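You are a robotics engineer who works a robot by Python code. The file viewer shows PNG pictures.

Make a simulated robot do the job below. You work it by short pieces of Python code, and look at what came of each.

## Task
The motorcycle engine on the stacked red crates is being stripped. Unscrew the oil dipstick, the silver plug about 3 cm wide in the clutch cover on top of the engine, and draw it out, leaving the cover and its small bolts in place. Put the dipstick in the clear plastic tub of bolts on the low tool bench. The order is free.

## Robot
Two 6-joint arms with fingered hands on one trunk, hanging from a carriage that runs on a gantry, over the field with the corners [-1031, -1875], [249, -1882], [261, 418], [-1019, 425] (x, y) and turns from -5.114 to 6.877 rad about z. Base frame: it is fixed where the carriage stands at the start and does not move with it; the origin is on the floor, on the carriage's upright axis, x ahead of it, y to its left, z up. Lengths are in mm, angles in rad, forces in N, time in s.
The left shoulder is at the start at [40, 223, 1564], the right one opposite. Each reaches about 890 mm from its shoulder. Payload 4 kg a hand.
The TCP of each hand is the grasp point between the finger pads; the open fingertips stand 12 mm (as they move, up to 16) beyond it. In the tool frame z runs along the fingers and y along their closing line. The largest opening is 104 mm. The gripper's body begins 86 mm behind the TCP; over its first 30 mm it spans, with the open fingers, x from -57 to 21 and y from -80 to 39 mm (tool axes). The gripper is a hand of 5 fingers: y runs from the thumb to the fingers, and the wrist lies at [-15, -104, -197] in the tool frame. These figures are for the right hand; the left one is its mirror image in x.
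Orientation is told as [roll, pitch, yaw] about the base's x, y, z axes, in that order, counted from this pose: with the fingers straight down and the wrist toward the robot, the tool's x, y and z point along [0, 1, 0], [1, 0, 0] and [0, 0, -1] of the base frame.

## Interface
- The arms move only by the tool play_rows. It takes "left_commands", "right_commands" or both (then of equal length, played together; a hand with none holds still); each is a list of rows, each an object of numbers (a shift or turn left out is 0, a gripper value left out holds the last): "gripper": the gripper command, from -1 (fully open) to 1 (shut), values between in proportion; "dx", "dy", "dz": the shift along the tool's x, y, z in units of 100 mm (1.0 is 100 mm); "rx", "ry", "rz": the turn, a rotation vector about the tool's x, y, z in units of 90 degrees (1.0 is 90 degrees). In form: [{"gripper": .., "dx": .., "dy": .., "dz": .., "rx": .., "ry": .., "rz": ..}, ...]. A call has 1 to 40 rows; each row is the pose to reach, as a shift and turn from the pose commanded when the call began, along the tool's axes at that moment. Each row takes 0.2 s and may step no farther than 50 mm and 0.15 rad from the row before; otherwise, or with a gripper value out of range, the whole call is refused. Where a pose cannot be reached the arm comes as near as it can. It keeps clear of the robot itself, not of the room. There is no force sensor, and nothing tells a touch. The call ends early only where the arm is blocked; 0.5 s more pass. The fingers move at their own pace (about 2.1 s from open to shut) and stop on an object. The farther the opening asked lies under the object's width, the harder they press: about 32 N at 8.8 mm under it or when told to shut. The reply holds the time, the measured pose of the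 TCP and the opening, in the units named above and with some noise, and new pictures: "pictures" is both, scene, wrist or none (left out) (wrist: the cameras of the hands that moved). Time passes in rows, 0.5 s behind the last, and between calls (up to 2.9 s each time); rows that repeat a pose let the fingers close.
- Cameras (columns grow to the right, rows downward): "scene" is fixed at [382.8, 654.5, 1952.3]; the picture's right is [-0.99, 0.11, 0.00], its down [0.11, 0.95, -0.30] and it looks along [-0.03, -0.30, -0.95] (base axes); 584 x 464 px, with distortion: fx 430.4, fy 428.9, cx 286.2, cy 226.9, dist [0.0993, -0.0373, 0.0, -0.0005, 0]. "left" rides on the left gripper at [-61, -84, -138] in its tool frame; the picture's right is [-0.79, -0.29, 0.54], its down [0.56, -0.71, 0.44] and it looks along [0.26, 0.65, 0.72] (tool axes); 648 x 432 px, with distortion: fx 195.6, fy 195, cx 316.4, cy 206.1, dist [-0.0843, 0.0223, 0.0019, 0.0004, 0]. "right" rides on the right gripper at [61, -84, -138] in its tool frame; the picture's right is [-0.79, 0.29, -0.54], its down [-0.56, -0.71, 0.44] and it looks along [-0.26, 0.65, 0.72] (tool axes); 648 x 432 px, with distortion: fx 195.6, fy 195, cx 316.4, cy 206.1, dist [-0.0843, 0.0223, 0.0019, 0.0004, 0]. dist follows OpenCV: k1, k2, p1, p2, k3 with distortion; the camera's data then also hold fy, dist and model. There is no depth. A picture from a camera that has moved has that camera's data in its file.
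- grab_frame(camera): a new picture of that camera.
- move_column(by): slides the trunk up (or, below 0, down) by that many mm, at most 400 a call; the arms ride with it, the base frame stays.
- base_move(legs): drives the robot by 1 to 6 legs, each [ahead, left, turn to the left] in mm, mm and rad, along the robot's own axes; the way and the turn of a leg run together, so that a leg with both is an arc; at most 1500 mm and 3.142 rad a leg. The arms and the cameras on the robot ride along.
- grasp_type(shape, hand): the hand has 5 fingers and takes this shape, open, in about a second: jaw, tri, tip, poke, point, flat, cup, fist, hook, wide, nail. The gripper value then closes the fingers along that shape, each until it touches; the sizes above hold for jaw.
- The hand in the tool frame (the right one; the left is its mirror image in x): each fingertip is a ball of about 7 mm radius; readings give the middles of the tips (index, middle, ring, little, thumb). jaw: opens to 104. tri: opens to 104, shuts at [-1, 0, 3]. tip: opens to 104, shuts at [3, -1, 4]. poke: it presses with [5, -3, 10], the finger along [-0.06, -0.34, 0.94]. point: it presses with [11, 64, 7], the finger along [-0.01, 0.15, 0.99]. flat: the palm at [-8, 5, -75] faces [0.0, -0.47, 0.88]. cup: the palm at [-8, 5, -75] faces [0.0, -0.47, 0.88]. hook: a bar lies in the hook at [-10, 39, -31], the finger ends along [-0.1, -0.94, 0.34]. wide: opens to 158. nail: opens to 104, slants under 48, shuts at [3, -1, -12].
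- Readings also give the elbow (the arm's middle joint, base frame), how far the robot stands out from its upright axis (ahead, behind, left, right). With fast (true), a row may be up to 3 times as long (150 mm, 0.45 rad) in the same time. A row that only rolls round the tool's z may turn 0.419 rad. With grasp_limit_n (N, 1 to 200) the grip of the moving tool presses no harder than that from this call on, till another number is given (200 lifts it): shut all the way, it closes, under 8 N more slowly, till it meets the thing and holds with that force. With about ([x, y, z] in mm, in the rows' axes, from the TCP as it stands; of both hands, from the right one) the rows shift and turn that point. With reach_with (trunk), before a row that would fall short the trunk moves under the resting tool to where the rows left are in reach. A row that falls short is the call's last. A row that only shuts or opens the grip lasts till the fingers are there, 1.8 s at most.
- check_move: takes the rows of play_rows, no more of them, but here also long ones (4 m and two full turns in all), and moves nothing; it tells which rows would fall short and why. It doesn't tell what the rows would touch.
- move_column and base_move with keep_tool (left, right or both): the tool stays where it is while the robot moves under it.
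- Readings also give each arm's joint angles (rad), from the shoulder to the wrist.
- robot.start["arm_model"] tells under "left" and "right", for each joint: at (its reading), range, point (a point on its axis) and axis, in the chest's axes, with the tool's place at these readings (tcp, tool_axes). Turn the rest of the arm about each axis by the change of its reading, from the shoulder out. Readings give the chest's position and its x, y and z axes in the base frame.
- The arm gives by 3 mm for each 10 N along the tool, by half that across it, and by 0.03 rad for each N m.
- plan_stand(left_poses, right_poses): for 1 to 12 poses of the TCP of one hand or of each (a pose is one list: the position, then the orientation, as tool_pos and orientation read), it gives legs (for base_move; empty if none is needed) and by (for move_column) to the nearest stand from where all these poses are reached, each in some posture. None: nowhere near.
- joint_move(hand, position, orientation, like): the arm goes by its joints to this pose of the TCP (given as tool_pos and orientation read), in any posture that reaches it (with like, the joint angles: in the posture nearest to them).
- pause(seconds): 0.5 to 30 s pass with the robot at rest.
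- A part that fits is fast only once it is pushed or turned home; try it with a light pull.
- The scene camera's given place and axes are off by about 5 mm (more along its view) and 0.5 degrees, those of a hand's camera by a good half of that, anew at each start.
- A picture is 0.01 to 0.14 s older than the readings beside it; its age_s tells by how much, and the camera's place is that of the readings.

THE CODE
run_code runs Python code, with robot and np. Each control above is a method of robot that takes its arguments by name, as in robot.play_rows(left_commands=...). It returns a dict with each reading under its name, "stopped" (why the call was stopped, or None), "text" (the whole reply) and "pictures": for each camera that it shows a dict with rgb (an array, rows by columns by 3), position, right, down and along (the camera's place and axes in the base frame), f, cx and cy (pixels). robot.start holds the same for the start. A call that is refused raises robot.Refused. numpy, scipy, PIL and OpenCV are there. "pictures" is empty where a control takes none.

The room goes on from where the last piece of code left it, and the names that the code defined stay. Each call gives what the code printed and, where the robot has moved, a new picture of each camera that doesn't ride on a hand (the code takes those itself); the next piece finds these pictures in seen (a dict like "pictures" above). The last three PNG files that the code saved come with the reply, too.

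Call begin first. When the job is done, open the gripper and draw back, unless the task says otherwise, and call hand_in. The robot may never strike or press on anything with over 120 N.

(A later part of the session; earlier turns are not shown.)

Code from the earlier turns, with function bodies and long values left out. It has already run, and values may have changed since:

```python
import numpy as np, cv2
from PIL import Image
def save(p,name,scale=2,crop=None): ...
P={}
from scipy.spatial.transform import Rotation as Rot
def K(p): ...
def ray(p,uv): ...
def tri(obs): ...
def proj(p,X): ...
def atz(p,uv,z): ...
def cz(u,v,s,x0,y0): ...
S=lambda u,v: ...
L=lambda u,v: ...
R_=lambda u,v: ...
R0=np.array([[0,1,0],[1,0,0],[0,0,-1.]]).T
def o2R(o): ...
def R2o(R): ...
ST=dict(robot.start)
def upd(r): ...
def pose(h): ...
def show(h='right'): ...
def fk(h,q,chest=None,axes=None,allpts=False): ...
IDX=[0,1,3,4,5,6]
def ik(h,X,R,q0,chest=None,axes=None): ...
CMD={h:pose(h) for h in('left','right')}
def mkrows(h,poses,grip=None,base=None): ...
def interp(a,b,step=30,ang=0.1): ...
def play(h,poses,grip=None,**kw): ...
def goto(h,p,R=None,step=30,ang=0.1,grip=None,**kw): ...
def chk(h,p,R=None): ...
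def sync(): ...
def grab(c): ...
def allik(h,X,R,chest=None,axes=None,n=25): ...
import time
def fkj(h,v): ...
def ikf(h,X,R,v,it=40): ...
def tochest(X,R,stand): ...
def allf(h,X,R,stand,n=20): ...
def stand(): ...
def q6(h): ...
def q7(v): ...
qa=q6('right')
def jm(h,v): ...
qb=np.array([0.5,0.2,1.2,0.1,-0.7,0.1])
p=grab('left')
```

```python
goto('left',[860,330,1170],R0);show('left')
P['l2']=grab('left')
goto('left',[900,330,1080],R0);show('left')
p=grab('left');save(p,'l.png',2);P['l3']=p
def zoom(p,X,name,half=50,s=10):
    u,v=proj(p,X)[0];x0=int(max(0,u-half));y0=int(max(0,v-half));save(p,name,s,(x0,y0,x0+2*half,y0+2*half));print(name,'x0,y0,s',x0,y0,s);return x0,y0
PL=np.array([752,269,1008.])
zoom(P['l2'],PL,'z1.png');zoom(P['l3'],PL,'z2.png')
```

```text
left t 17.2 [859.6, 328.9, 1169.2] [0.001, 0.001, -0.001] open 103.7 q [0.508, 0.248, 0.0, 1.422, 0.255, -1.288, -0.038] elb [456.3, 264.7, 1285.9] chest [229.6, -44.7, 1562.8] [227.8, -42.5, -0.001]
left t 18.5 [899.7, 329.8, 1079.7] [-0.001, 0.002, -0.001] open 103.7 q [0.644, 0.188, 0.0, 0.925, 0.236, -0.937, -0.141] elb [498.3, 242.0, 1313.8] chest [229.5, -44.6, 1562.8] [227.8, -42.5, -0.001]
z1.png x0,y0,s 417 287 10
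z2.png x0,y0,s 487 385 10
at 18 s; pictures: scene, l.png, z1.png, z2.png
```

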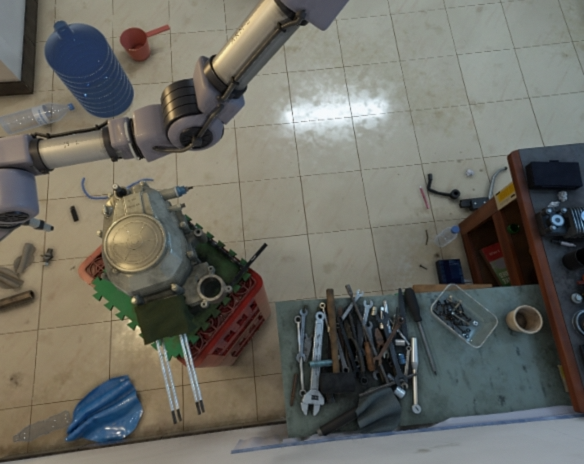

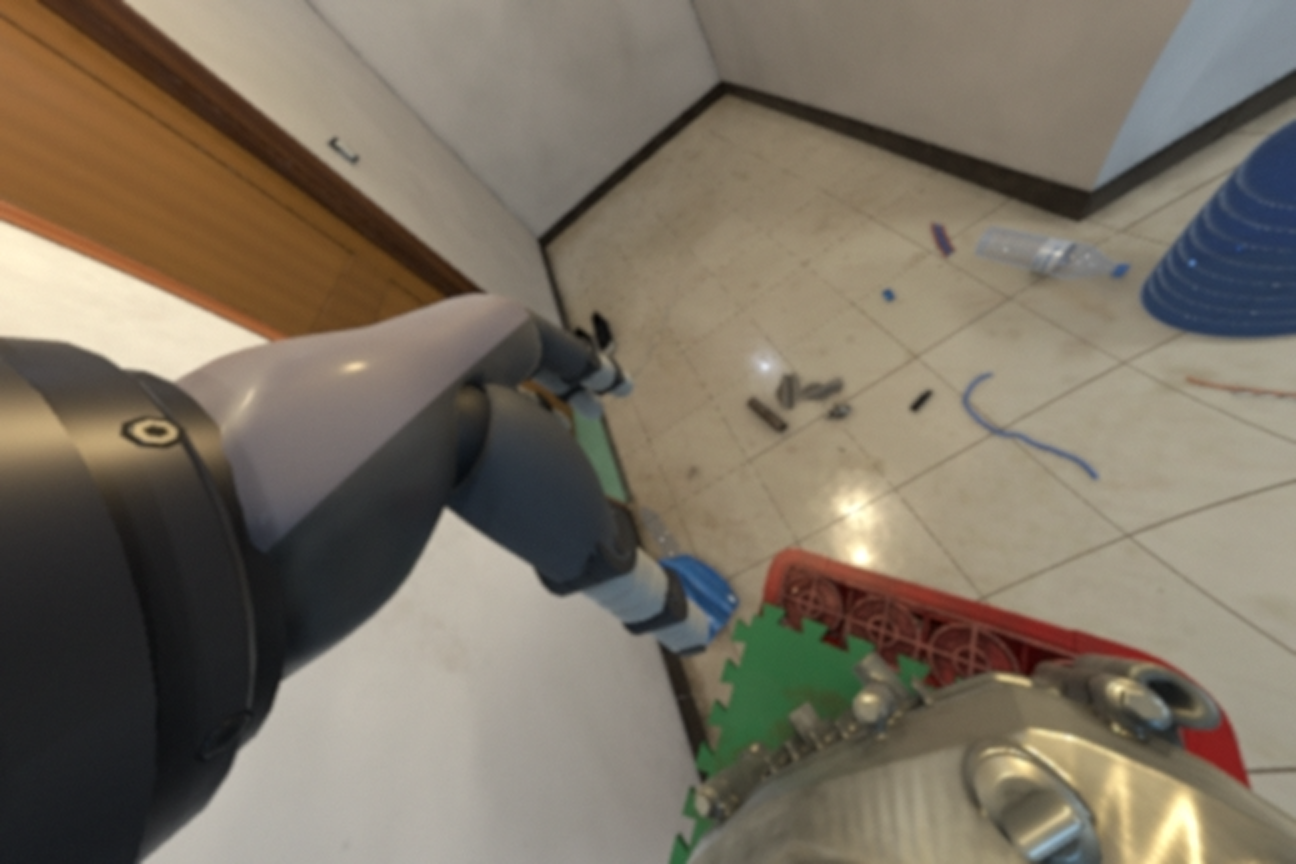

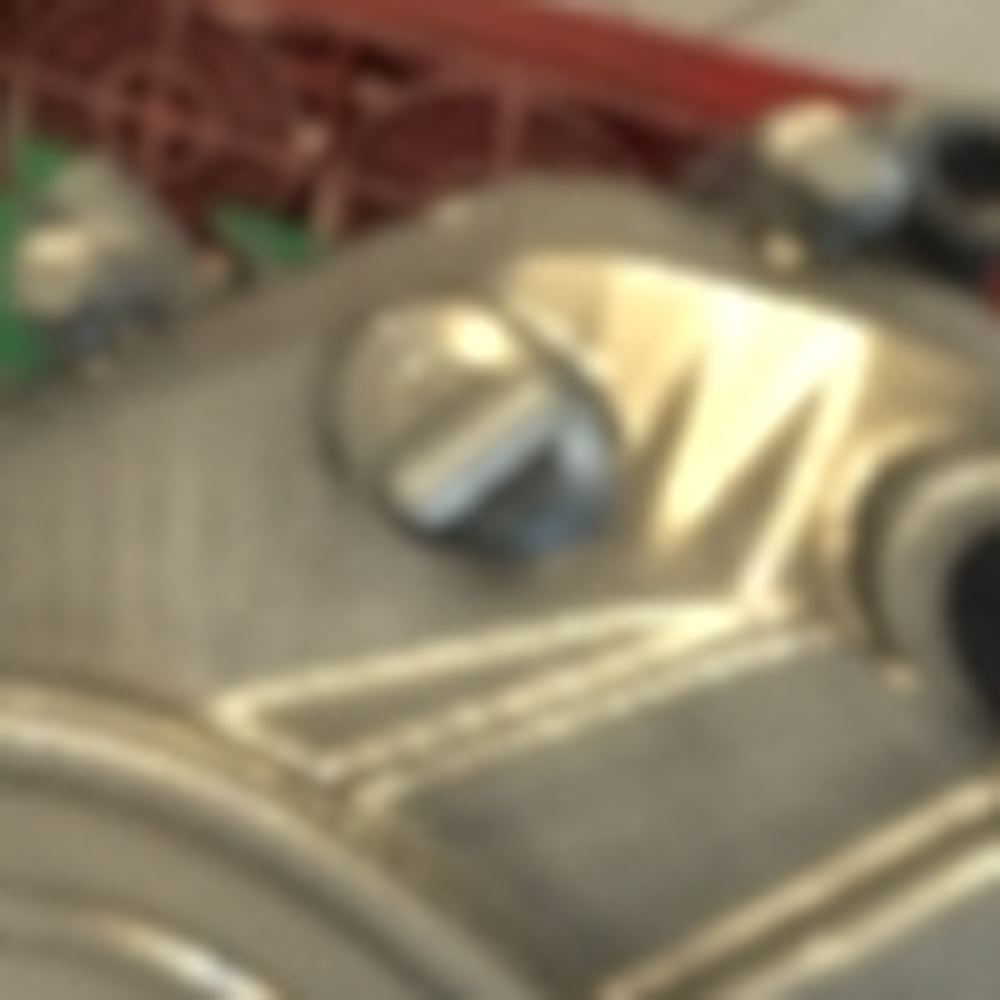

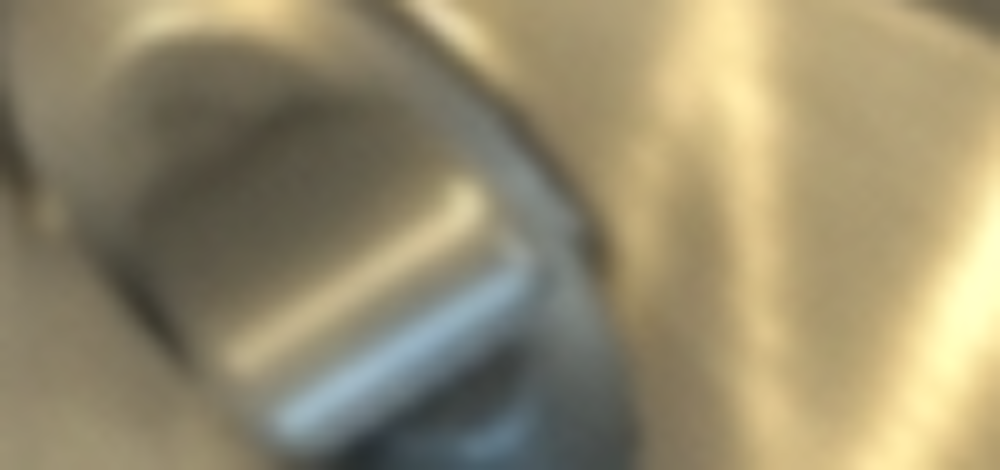

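```python
zoom(P['l1'],PL,'z0.png',30,16)
Z1=lambda u,v:(P['l2'],cz(u,v,10,417,287));Z2=lambda u,v:(P['l3'],cz(u,v,10,487,385))
print(tri([Z1(412,505),Z2(245,400)]),tri([Z1(555,400),Z2(505,225)]))
def twist_range(h,X,st,Rb=R0,y0=0):
    best=None
    for v0 in allf(h,X,Rot.from_euler('z',y0).as_matrix()@Rb,st,8):
        out=[]
        for sg in(-1,1):
            v=v0.copy();a=y0
            while abs(a-y0)<5:
                Xc,Rc=tochest(X,Rot.from_euler('z',a+sg*.1).as_matrix()@Rb,st)
                w,e=ikf(h,Xc,Rc,v,15)
                if e>.3 or np.abs(w-v).max()>.5:break
                v=w;a+=sg*.1
            out.append(a)
        if best is None or out[1]-out[0]>best[1]-best[0]:best=(out[0],out[1],v0)
    return best
t=time.time()
for z in(1620,1563,1450,1350):
  for y in(-200,-100,0,100):
    for hd in(-.4,0,.4):
        b=twist_range('left',PL,(240,y,z,hd))
        if b: print(z,y,hd,'%.1f %.1f  %.1f'%(b[0],b[1],b[1]-b[0]),b[2])
print(time.time()-t)
```

```text
z0.png x0,y0,s 350 173 16
(array([ 755.718,  277.874, 1005.663]), [0.3, 0.3]) (array([ 759.121,  258.521, 1001.76 ]), [0.5, 0.5])
1620 -200 -0.4 -1.1 2.5  3.6 [-0.442  0.779  1.297  0.586 -0.321  0.431]
1620 -200 0 -0.7 1.8  2.5 [ 0.21   0.4    1.083  0.58  -0.701 -0.287]
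1620 -100 -0.4 -2.0 3.0  5.0 [-0.401  0.608  1.469  0.216 -0.505  0.643]
1620 -100 0 -1.2 2.0  3.2 [ 0.131  0.213  1.262  0.272 -0.756 -0.094]
1620 -100 0.4 -0.4 1.1  1.5 [ 0.536 -0.149  0.723  0.144 -0.659 -0.45 ]
1620 0 -0.4 -3.1 2.8  5.9 [-0.305  0.377  1.56   0.003 -0.684  0.619]
1620 0 0 -1.6 2.0  3.6 [ 0.106 -0.004  1.316 -0.004 -0.776  0.001]
1620 0 0.4 -0.8 1.1  1.9 [ 0.407 -0.321  0.84  -0.13  -0.649 -0.285]
1620 100 -0.4 -3.2 2.6  5.8 [-0.194  0.122  1.554 -0.215 -0.782  0.568]
1620 100 0 -1.8 1.8  3.6 [ 0.108 -0.219  1.265 -0.282 -0.736  0.098]
1563 -200 -0.4 -1.6 3.1  4.7 [-0.648  0.96   1.481  0.382 -0.307  0.86 ]
1563 -200 0 -1.1 2.2  3.3 [ 0.137  0.462  1.331  0.544 -0.851 -0.141]
1563 -200 0.4 -0.2 0.3  0.5 [ 0.657  0.186  0.538 -2.463  0.712  2.258]
1563 -100 -0.4 -3.0 2.6  5.6 [-0.534  0.764  1.675  0.202 -0.59   0.842]
1563 -100 0 -1.7 2.5  4.2 [ 0.09   0.248  1.485  0.263 -0.932 -0.026]
1563 -100 0.4 -0.8 1.5  2.3 [ 0.455 -0.169  1.039  0.089 -0.894 -0.407]
1563 0 -0.4 -2.7 2.2  4.9 [-0.372  0.468  1.777  0.048 -0.838  0.677]
1563 0 0 -2.1 2.5  4.6 [ 0.08  -0.004  1.533 -0.004 -0.967  0.   ]
1563 0 0.4 -1.1 0.2  1.3 [ 0.345 -0.365  1.117 -0.153 -0.866 -0.319]
1563 100 -0.4 -2.6 2.2  4.8 [-0.225  0.147  1.771 -0.166 -0.966  0.53 ]
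1563 100 0 -2.3 2.3  4.6 [ 0.082 -0.256  1.485 -0.272 -0.925  0.027]
1450 -200 0 -1.8 2.9  4.7 [ 0.09   0.619  1.674  0.586 -1.1    0.067]
1450 -200 0.4 -0.9 1.9  2.8 [ 0.576  0.007  1.23   0.261 -1.211 -0.419]
1450 -100 0 -1.8 2.2  4.0 [ 0.098  0.336  1.814  0.301 -1.255  0.084]
1450 -100 0.4 -1.4 2.1  3.5 [ 0.452 -0.21   1.399  0.031 -1.25  -0.367]
1450 0 -0.4 -2.4 1.5  3.9 [-0.498  0.793  2.125  0.169 -1.06   0.941]
1450 0 0 -1.8 2.1  3.9 [ 0.121 -0.006  1.852 -0.005 -1.328 -0.002]
1450 100 -0.4 -2.3 1.5  3.8 [-0.201  0.218  2.115 -0.086 -1.333  0.503]
1450 100 0 -1.8 0.2  2.0 [ 0.127 -0.34   1.798 -0.308 -1.267 -0.079]
1350 -200 0 -1.5 1.8  3.3 [ 0.128  0.793  1.874  0.703 -1.276  0.224]
1350 -200 0.4 -1.2 2.2  3.4 [ 0.65   0.008  1.43   0.246 -1.475 -0.35 ]
1350 -100 0 -1.5 1.7  3.2 [ 0.195  0.428  2.011  0.383 -1.526  0.178]
1350 -100 0.4 -1.7 0.6  2.3 [ 0.546 -0.242  1.58  -0.005 -1.521 -0.34 ]
1350 0 0 -1.5 1.7  3.2 [ 0.253 -0.007  2.037 -0.006 -1.645 -0.003]
1350 100 -0.4 -2.2 1.1  3.3 [-0.072  0.306  2.34   0.004 -1.683  0.516]
2.084559679031372
at 18 s; pictures: z0.png
```

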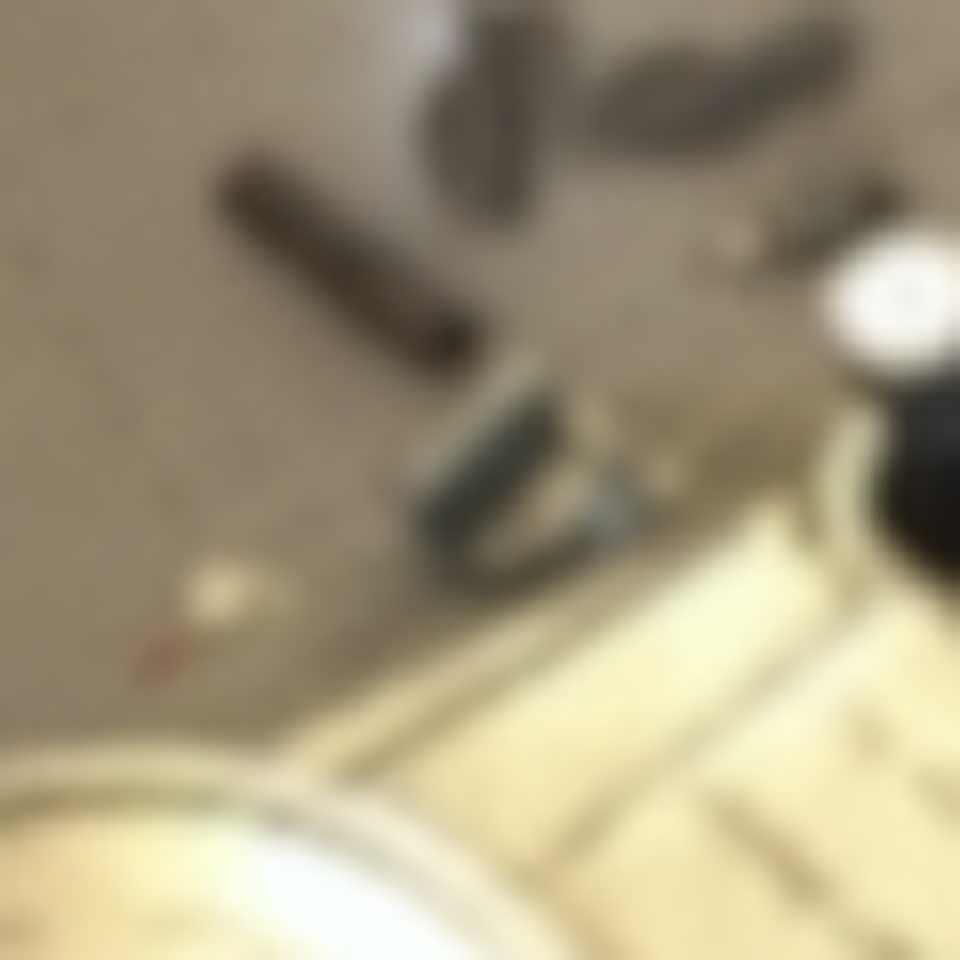

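```python
goto('left',[880,330,1170],R0)
goto('left',[630,365,1170],R0);show('left')
r=upd(robot.base_move(legs=[[0,40,0.95]]));sync();show('left');show()
```

```text
left t 21.9 [632.0, 362.9, 1170.2] [0.001, -0.001, -0.001] open 103.7 q [-0.405, 0.927, 0.0, 2.208, 0.482, -1.023, 0.592] elb [215.3, 456.1, 1357.2] chest [229.7, -44.8, 1562.8] [227.8, -42.5, -0.001]
left t 24.7 [115.6, 553.2, 1166.4] [-0.002, -0.001, 0.946] open 103.7 q [-0.403, 0.929, 0.0, 2.206, 0.487, -1.023, 0.59] elb [-203.9, 269.4, 1363.2] chest [210.2, -10.6, 1562.7] [212.3, -8.8, 0.945]
right t 24.7 [778.4, 73.0, 1148.5] [0.001, 0.003, 0.945] open 103.7 q [-0.391, 0.857, 0.0, 2.161, 0.473, -1.018, 0.518] elb [592.4, -305.1, 1341.8] chest [210.2, -10.6, 1562.7] [212.3, -8.8, 0.945]
at 25 s; pictures: scene
```

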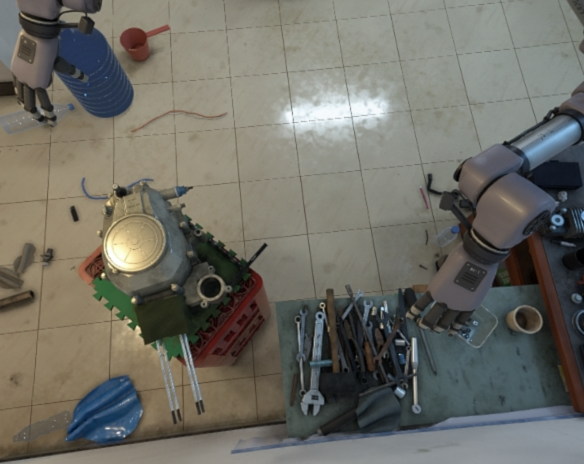

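```python
def Rz(a): return Rot.from_euler('z',a).as_matrix()
PL=np.array([757,268,1000.])
P['r1']=grab('right')
goto('right',[900,150,1100],Rz(1.1)@R0);show()
P['r2']=grab('right')
chk('right',[900,200,970],Rz(1.2)@R0)
save(P['r2'],'r.png',2);zoom(P['r2'],PL,'z1.png',40,12)
```

```text
right t 27.1 [901.8, 149.2, 1099.2] [-0.002, 0.003, 1.104] open 103.7 q [0.194, 0.574, 0.0, 1.511, 0.696, -1.084, -0.213] elb [615.6, -150.3, 1285.3] chest [210.1, -10.5, 1562.7] [212.3, -8.8, 0.945]
every row is in reach
right fingertips at the last pose, as now bent (base frame): [[912.0, 258.0, 967.0], [932.0, 251.0, 966.0], [952.0, 243.0, 970.0], [972.0, 231.0, 988.0], [880.0, 145.0, 968.0]]
z1.png x0,y0,s 116 122 12
at 27 s; pictures: scene, r.png, z1.png
```

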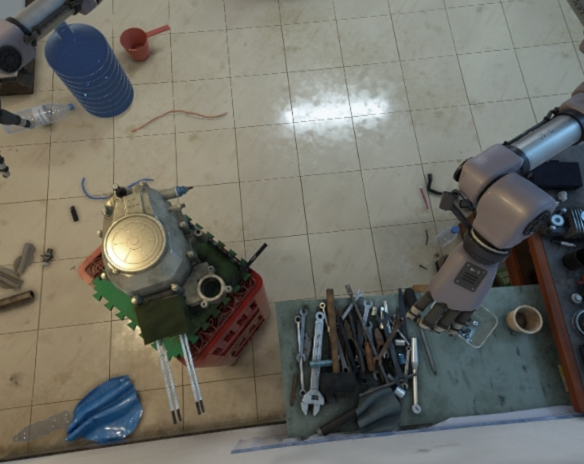

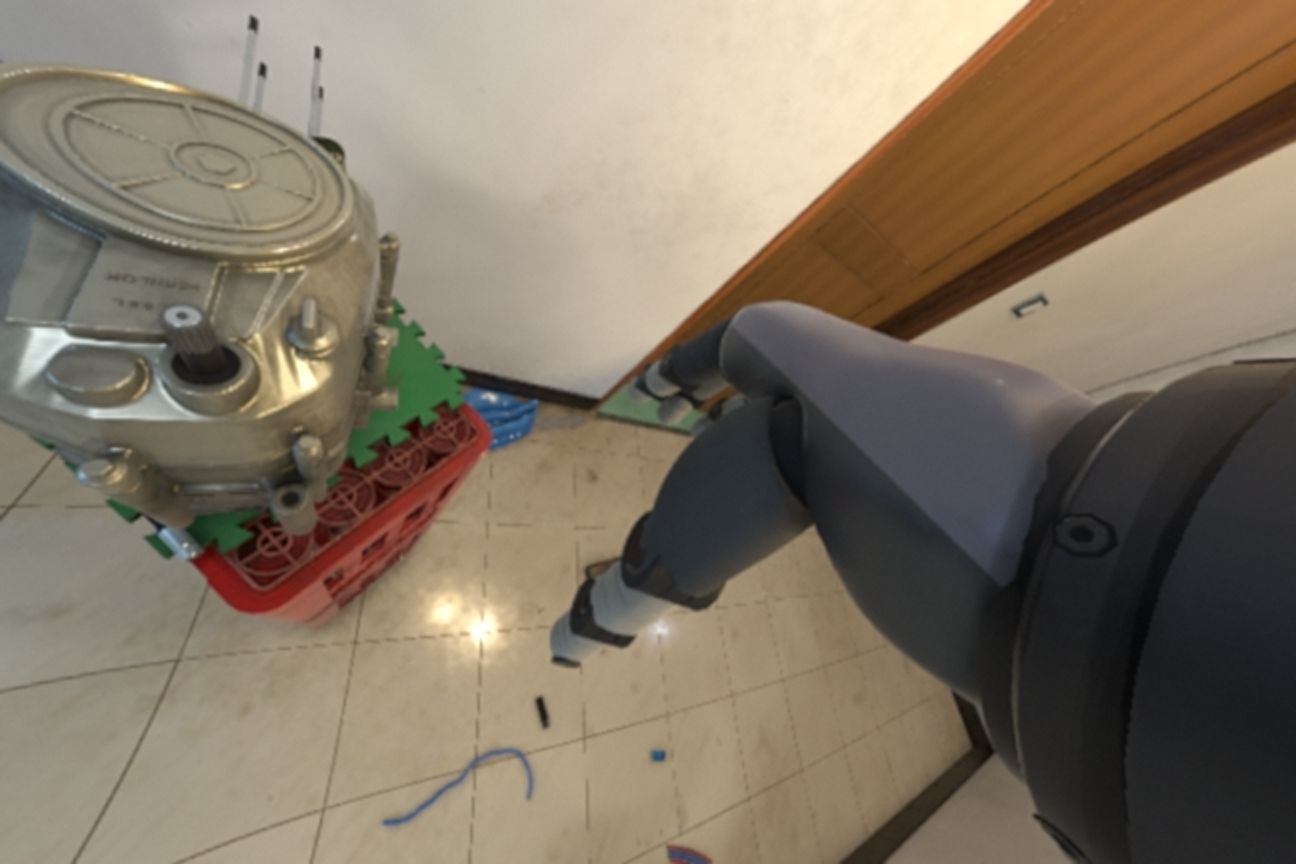

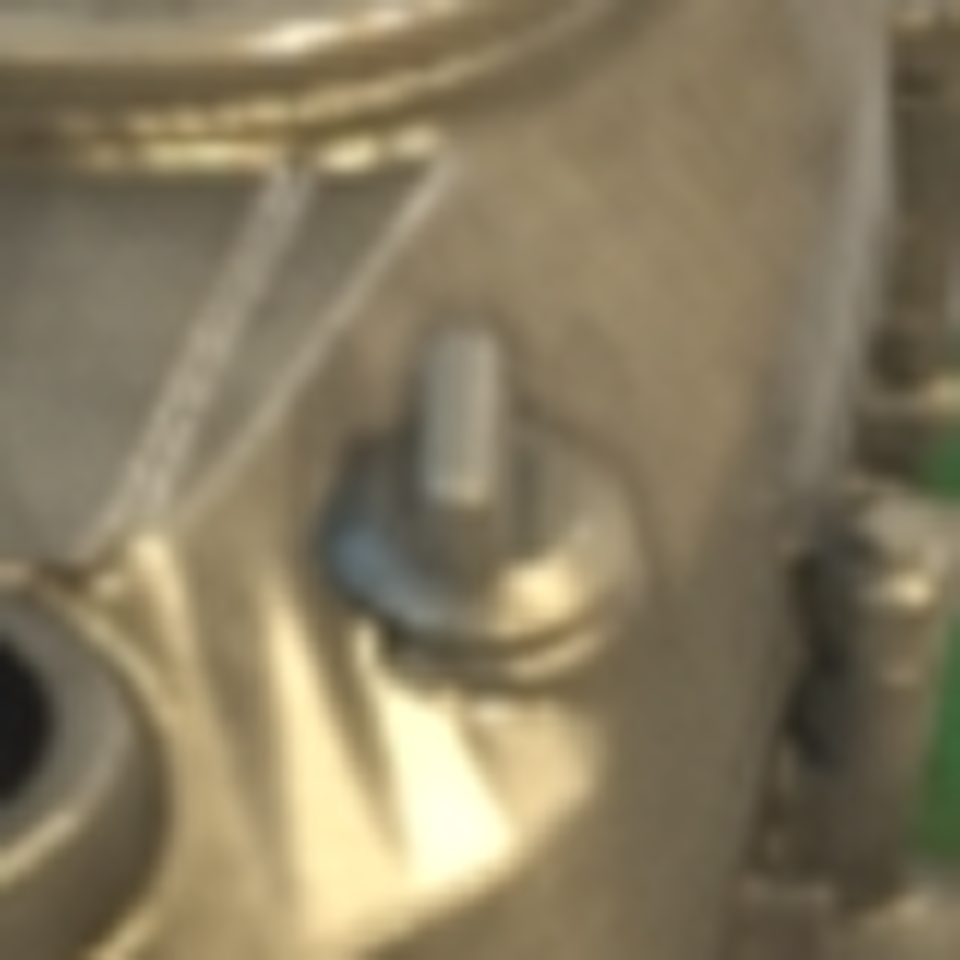

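```python
goto('right',[900,215,970],Rz(1.3)@R0);show()
P['r3']=grab('right')
zoom(P['r3'],PL,'z1.png',50,10);save(P['r3'],'r.png',2)
chk('right',[910,330,990],Rz(2.1)@R0)
```

```text
right t 28.8 [903.3, 213.5, 970.5] [0.002, 0.002, 1.3] open 103.7 q [0.572, 0.351, 0.0, 0.688, 0.812, -0.826, -0.89] elb [626.2, -17.7, 1311.7] chest [210.1, -10.4, 1562.7] [212.3, -8.8, 0.945]
z1.png x0,y0,s 107 44 10
right hand would fall short: row 1, 2, 3, 4, 5, 6 (row 1: the arm is stretched; short by 4.0 mm and 0.017 rad; the last pose is in reach with the trunk moved by -350.0 mm; with reach_with the robot looks for a place from which the rows are in reach)
right fingertips at the last pose, as now bent (base frame): [[872.0, 374.0, 987.0], [890.0, 386.0, 986.0], [908.0, 396.0, 990.0], [931.0, 405.0, 1008.0], [941.0, 279.0, 988.0]]
at 29 s; pictures: scene, z1.png, r.png
```

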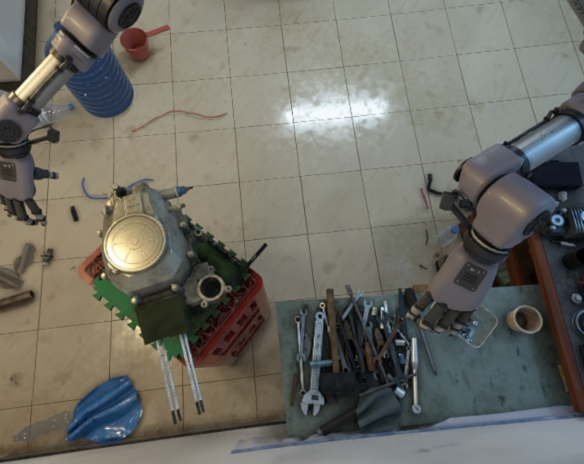

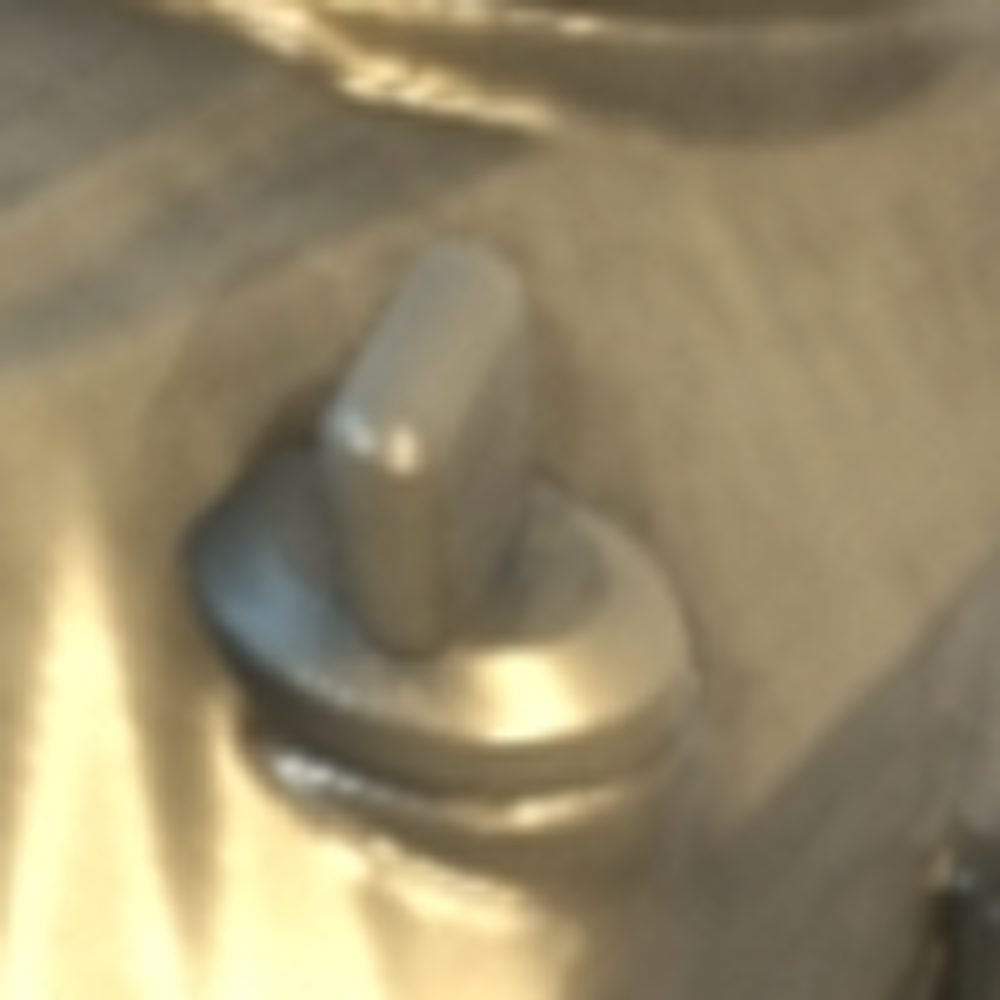

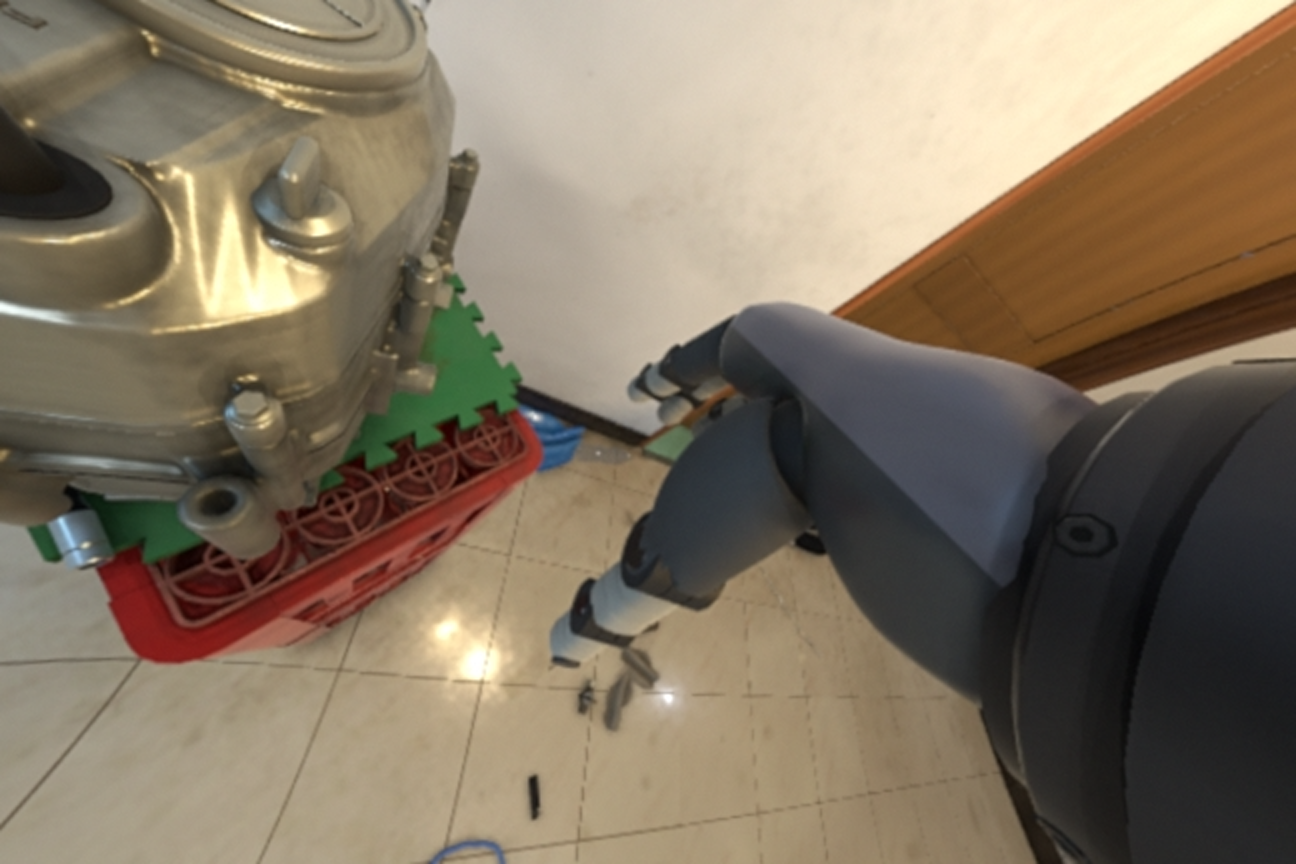

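```python
def rect(p,X,mm=40,n=600,up=(0,0,1)):
    o=np.array(p['position'],float);a=np.array(X)-o;D=np.linalg.norm(a);a/=D
    r=np.cross(a,up);r/=np.linalg.norm(r);d=np.cross(a,r);f=D*n/2/mm
    u,v=np.meshgrid(np.arange(n),np.arange(n))
    pts=o+a+((u.ravel()-n/2)/f)[:,None]*r+((v.ravel()-n/2)/f)[:,None]*d
    Xc=pts-o;c=np.stack([Xc@np.array(p['right']),Xc@np.array(p['down']),Xc@np.array(p['along'])],1)
    x=c[:,0]/c[:,2];y=c[:,1]/c[:,2];k1,k2,p1,p2,k3=p['dist'];r2=x*x+y*y;g=1+k1*r2+k2*r2*r2
    mx=(x*g+2*p1*x*y+p2*(r2+2*x*x))*p['f']+p['cx'];my=(y*g+p1*(r2+2*y*y)+2*p2*x*y)*p['fy']+p['cy']
    im=cv2.remap(np.ascontiguousarray(p['rgb']),mx.reshape(n,n).astype('f4'),my.reshape(n,n).astype('f4'),cv2.INTER_CUBIC)
    return dict(rgb=im,position=o,right=r,down=d,along=a,f=f,fy=f,cx=n/2,cy=n/2,dist=np.zeros(5))
def grid(ims,name,cols=2):
    ims=[i['rgb'] if isinstance(i,dict) else i for i in ims]
    while len(ims)%cols: ims.append(np.zeros_like(ims[0]))
    Image.fromarray(np.vstack([np.hstack(ims[i:i+cols]) for i in range(0,len(ims),cols)])).save(name)
PL=np.array([756,268,995.])
V={k:rect(P[k],PL,30) for k in('r2','r3','l1','l2','l3','r1')}
for k,v in V.items(): print(k,v['position'],v['along'])
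grid([V['r2'],V['r3'],V['l1'],V['r1']],'g.png')
```

```text
r2 [ 810.3  102.8 1238. ] [-0.182  0.553 -0.813]
r3 [ 819.9  148.7 1109.6] [-0.36   0.673 -0.646]
l1 [ 564.1  274.1 1307.2] [ 0.524 -0.017 -0.852]
l2 [ 772.8  267.5 1306.1] [-0.054  0.002 -0.999]
l3 [ 814.5  268.6 1216. ] [-0.256 -0.003 -0.967]
r1 [ 680.    41.1 1287.9] [ 0.201  0.6   -0.774]
at 29 s; pictures: g.png
```

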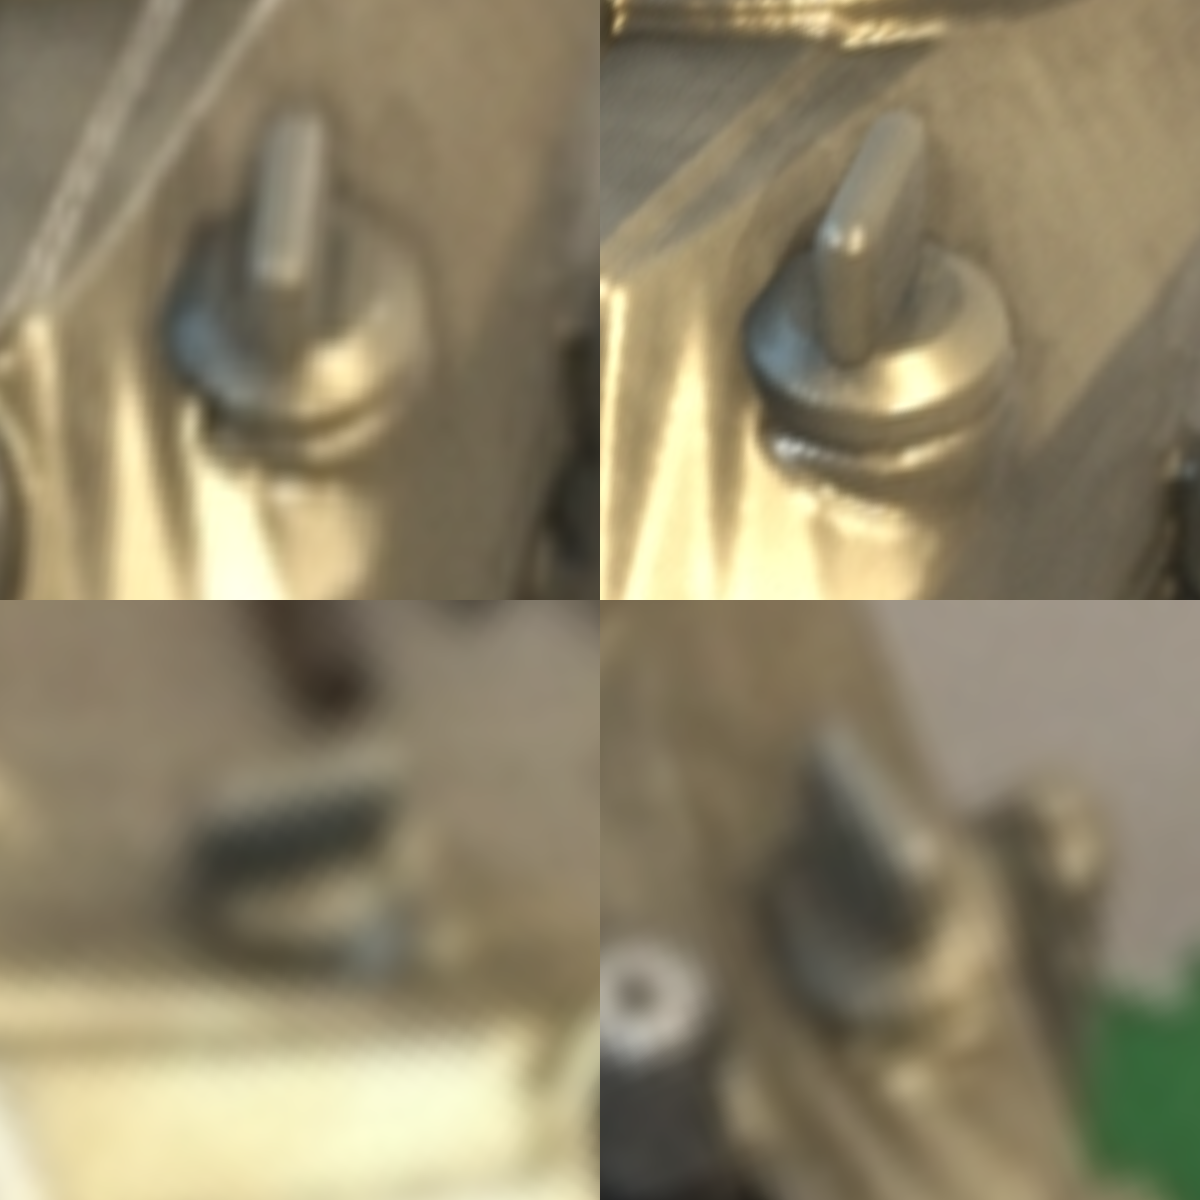

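```python
far=tri([(V['r2'],(298,122)),(V['r3'],(298,125)),(V['r1'],(228,138))]);near=tri([(V['r2'],(283,268)),(V['r3'],(243,228)),(V['r1'],(315,255))])
fl=tri([(V['r2'],(300,325)),(V['r3'],(280,332)),(V['r1'],(290,315))])
print(far,near,fl)
d=far[0]-near[0];print(np.linalg.norm(d),np.arctan2(d[1],d[0]),(far[0]+near[0])/2)
def overlay(v,C,psi,h=19,L=21,T=6,Rf=13.2):
    im=v['rgb'].copy();e=np.array([np.cos(psi),np.sin(psi),0]);n=np.array([-e[1],e[0],0]);z=np.array([0,0,1.])
    def pl(pts,col,cl=True): cv2.polylines(im,[proj(v,np.array(pts)).round().astype(np.int32)],cl,col,1,cv2.LINE_AA)
    for dz in(0,-15): pl([C+e*a*L/2+n*b*T/2+z*dz for a,b in((1,1),(1,-1),(-1,-1),(-1,1))],(255,0,0))
    pl([C-z*h+Rf*(e*np.cos(t)+n*np.sin(t)) for t in np.linspace(0,6.283,40)],(0,255,0))
    return im
C=(far[0]+near[0])/2;psi=np.arctan2(d[1],d[0])
grid([overlay(V[k],C,psi,h=C[2]-fl[0][2]) for k in('r2','r3','l1','r1','l2','l3')],'g.png',3)
```

```text
(array([ 751.792,  277.728, 1009.687]), [0.8, 1.3, 0.5]) (array([ 755.417,  260.739, 1009.55 ]), [1.2, 1.4, 0.7]) (array([755.241, 267.542, 991.647]), [1.0, 1.3, 1.2])
17.372011717932615 1.7810289763167253 [ 753.605  269.234 1009.618]
at 29 s; pictures: g.png
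```

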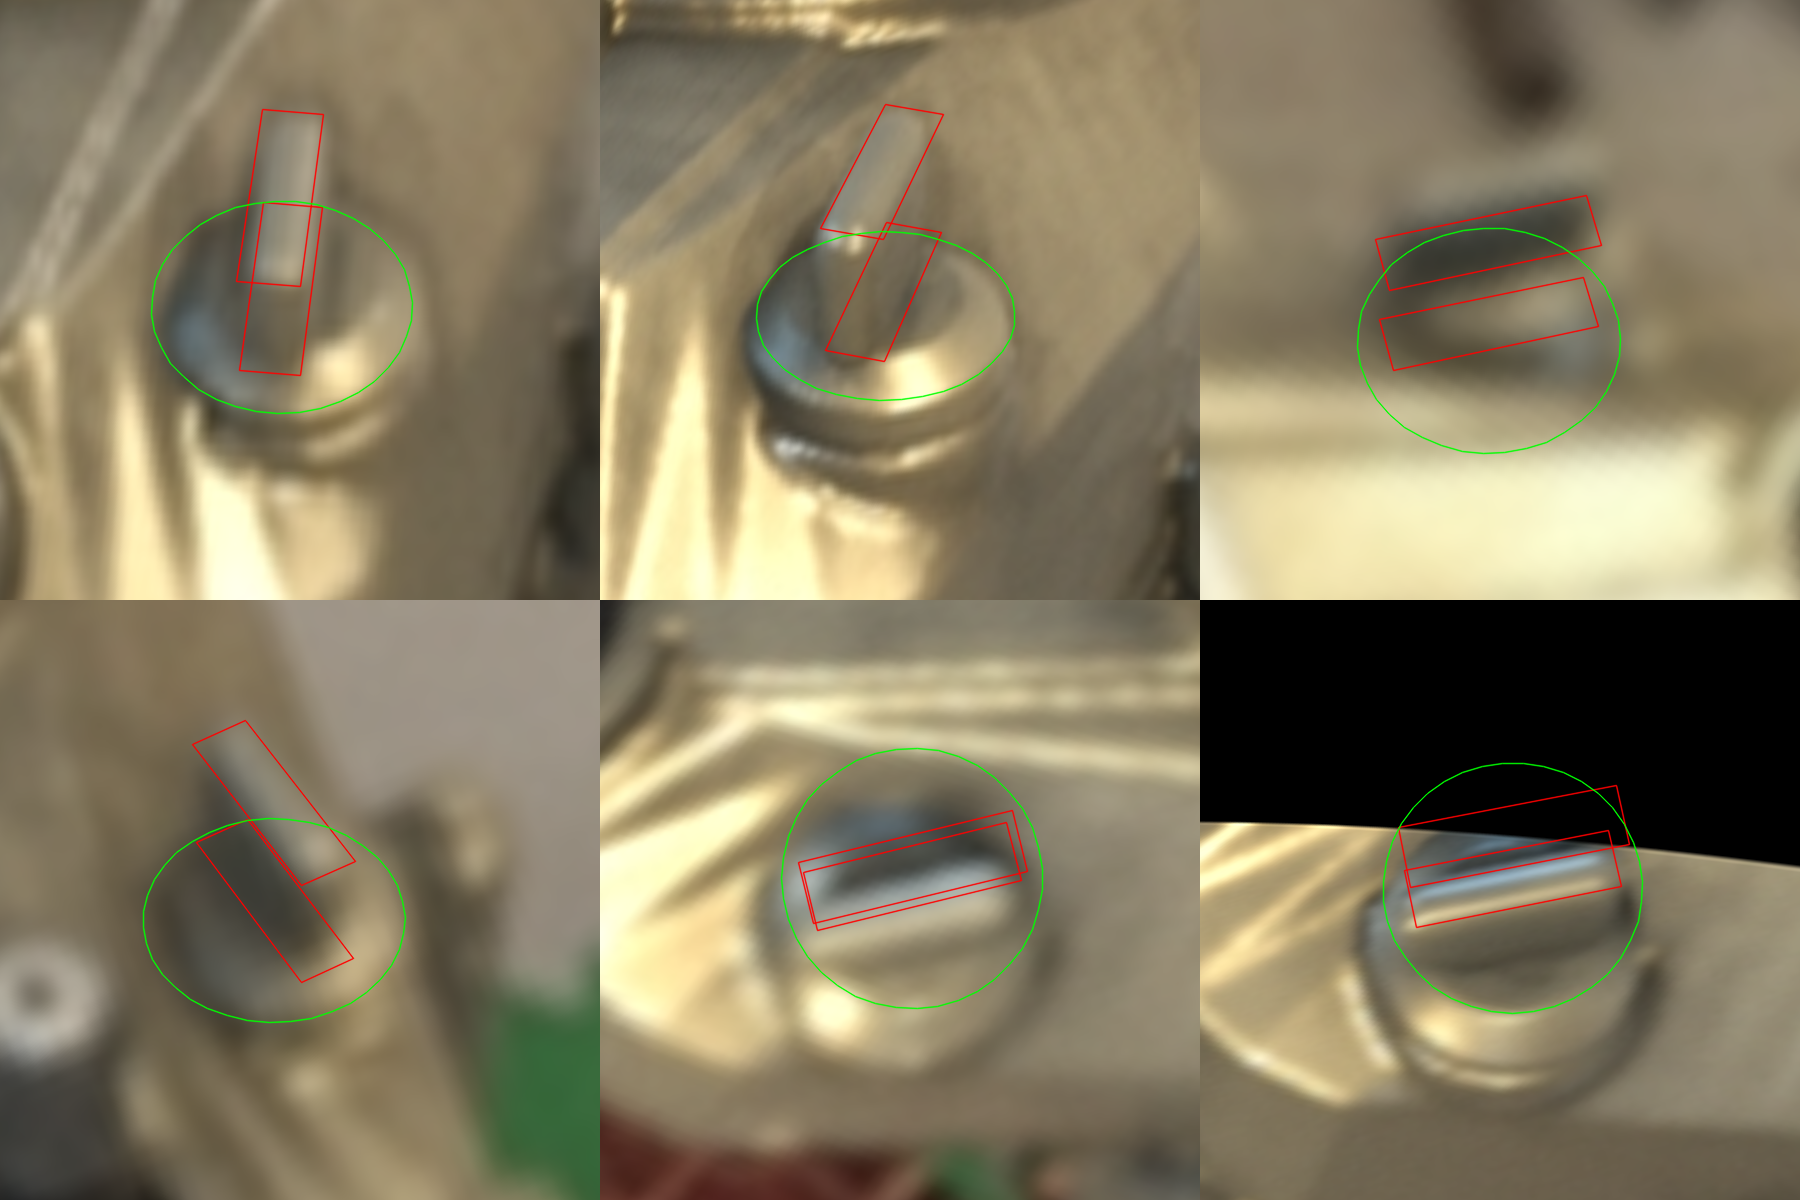

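```python
goto('right',[890,200,1130],Rz(1.0)@R0)
goto('right',[755,268,1130],Rz(0.21)@R0);show()
P['r4']=grab('right')
r=upd(robot.grasp_type(shape='tri',hand='right'));print(ST['right_fingertips'],ST['right_opening'])
ims=[]
for g in(0,0.5,1):
    play('right',[CMD['right']],g);print(g,ST['right_fingertips'],ST['right_opening']);ims.append(grab('right'))
grid([P['r4']]+ims,'g.png')
```

```text
right t 32.5 [756.3, 267.3, 1129.4] [-0.005, 0.0, 0.208] open 103.7 q [0.272, -0.161, 0.0, 1.583, -0.59, -1.368, 0.716] elb [440.4, 23.3, 1241.9] chest [210.2, -10.6, 1562.7] [212.3, -8.8, 0.945]
[[11.4, 58.2, 3.4], [-10.3, 59.0, 3.9], [-25.8, -8.1, -52.2], [-42.4, -10.0, -55.9], [0.2, -57.8, 2.4]] 103.9
0 [[7.7, 33.2, 4.0], [-9.9, 33.1, 3.7], [-25.9, -6.2, -54.9], [-42.0, -9.9, -62.6], [0.0, -33.9, 2.8]] 50.9
0.5 [[7.1, 20.1, 3.9], [-10.2, 19.6, 4.2], [-25.9, -6.2, -54.9], [-42.0, -9.0, -61.8], [0.6, -20.2, 3.0]] 26.1
1 [[6.2, 3.6, 3.3], [-10.4, 1.6, 2.8], [-25.8, -6.8, -55.6], [-41.6, -9.1, -63.1], [0.2, -4.9, 2.3]] 0.1
at 38 s; pictures: scene, g.png
```

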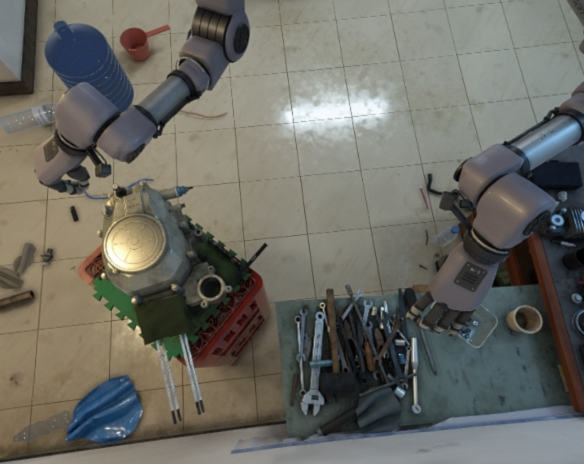

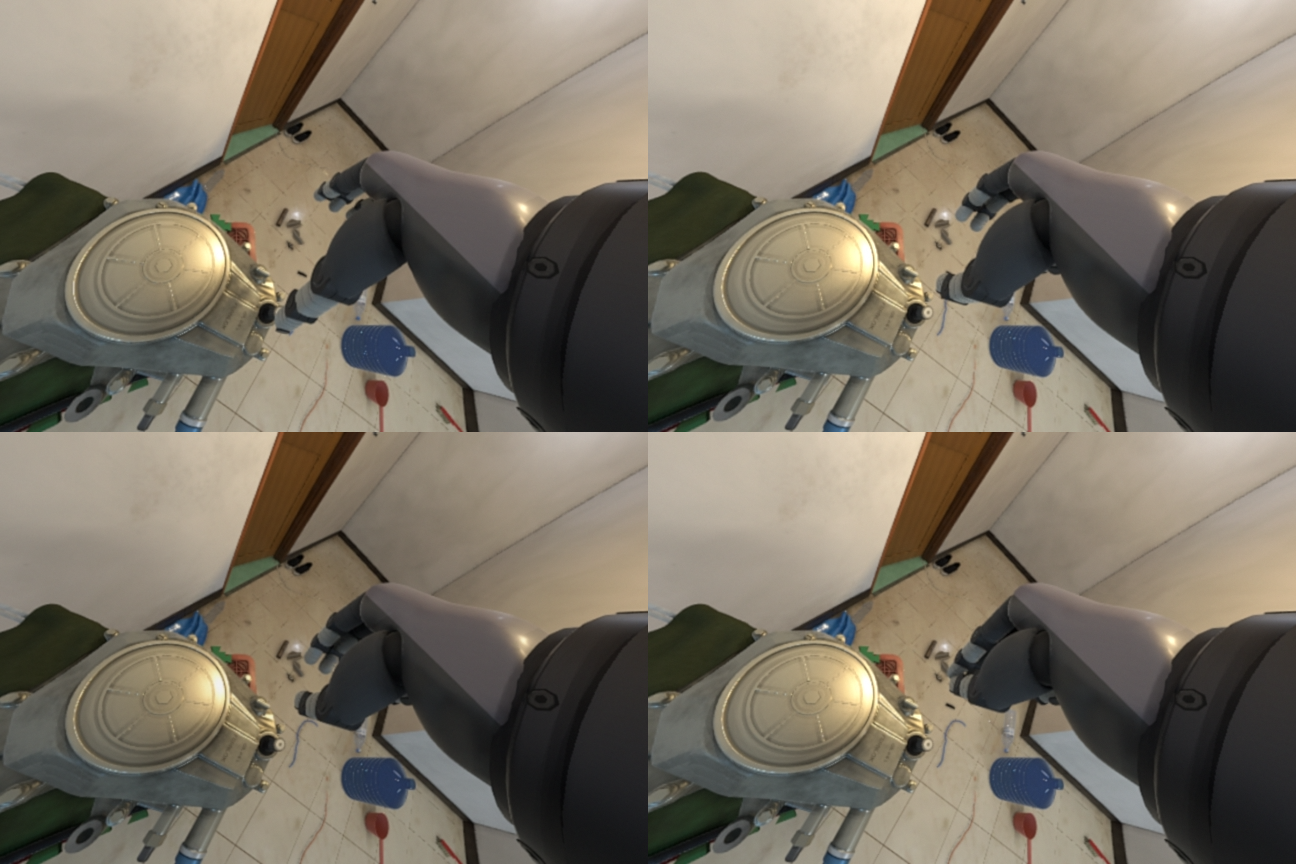

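```python
P['r5']=ims[2]
SH=np.array([722.5,228,1035.])
W={k:rect(P[k],SH,30) for k in('r1','r2','r5','l1','l2','right')}
grid([W[k] for k in W],'g.png',3)
V['r5']=rect(P['r5'],PL,30);save(overlay(V['r5'],C,psi,h=18),'z1.png',1)
```

```text
at 38 s; pictures: g.png, z1.png
```

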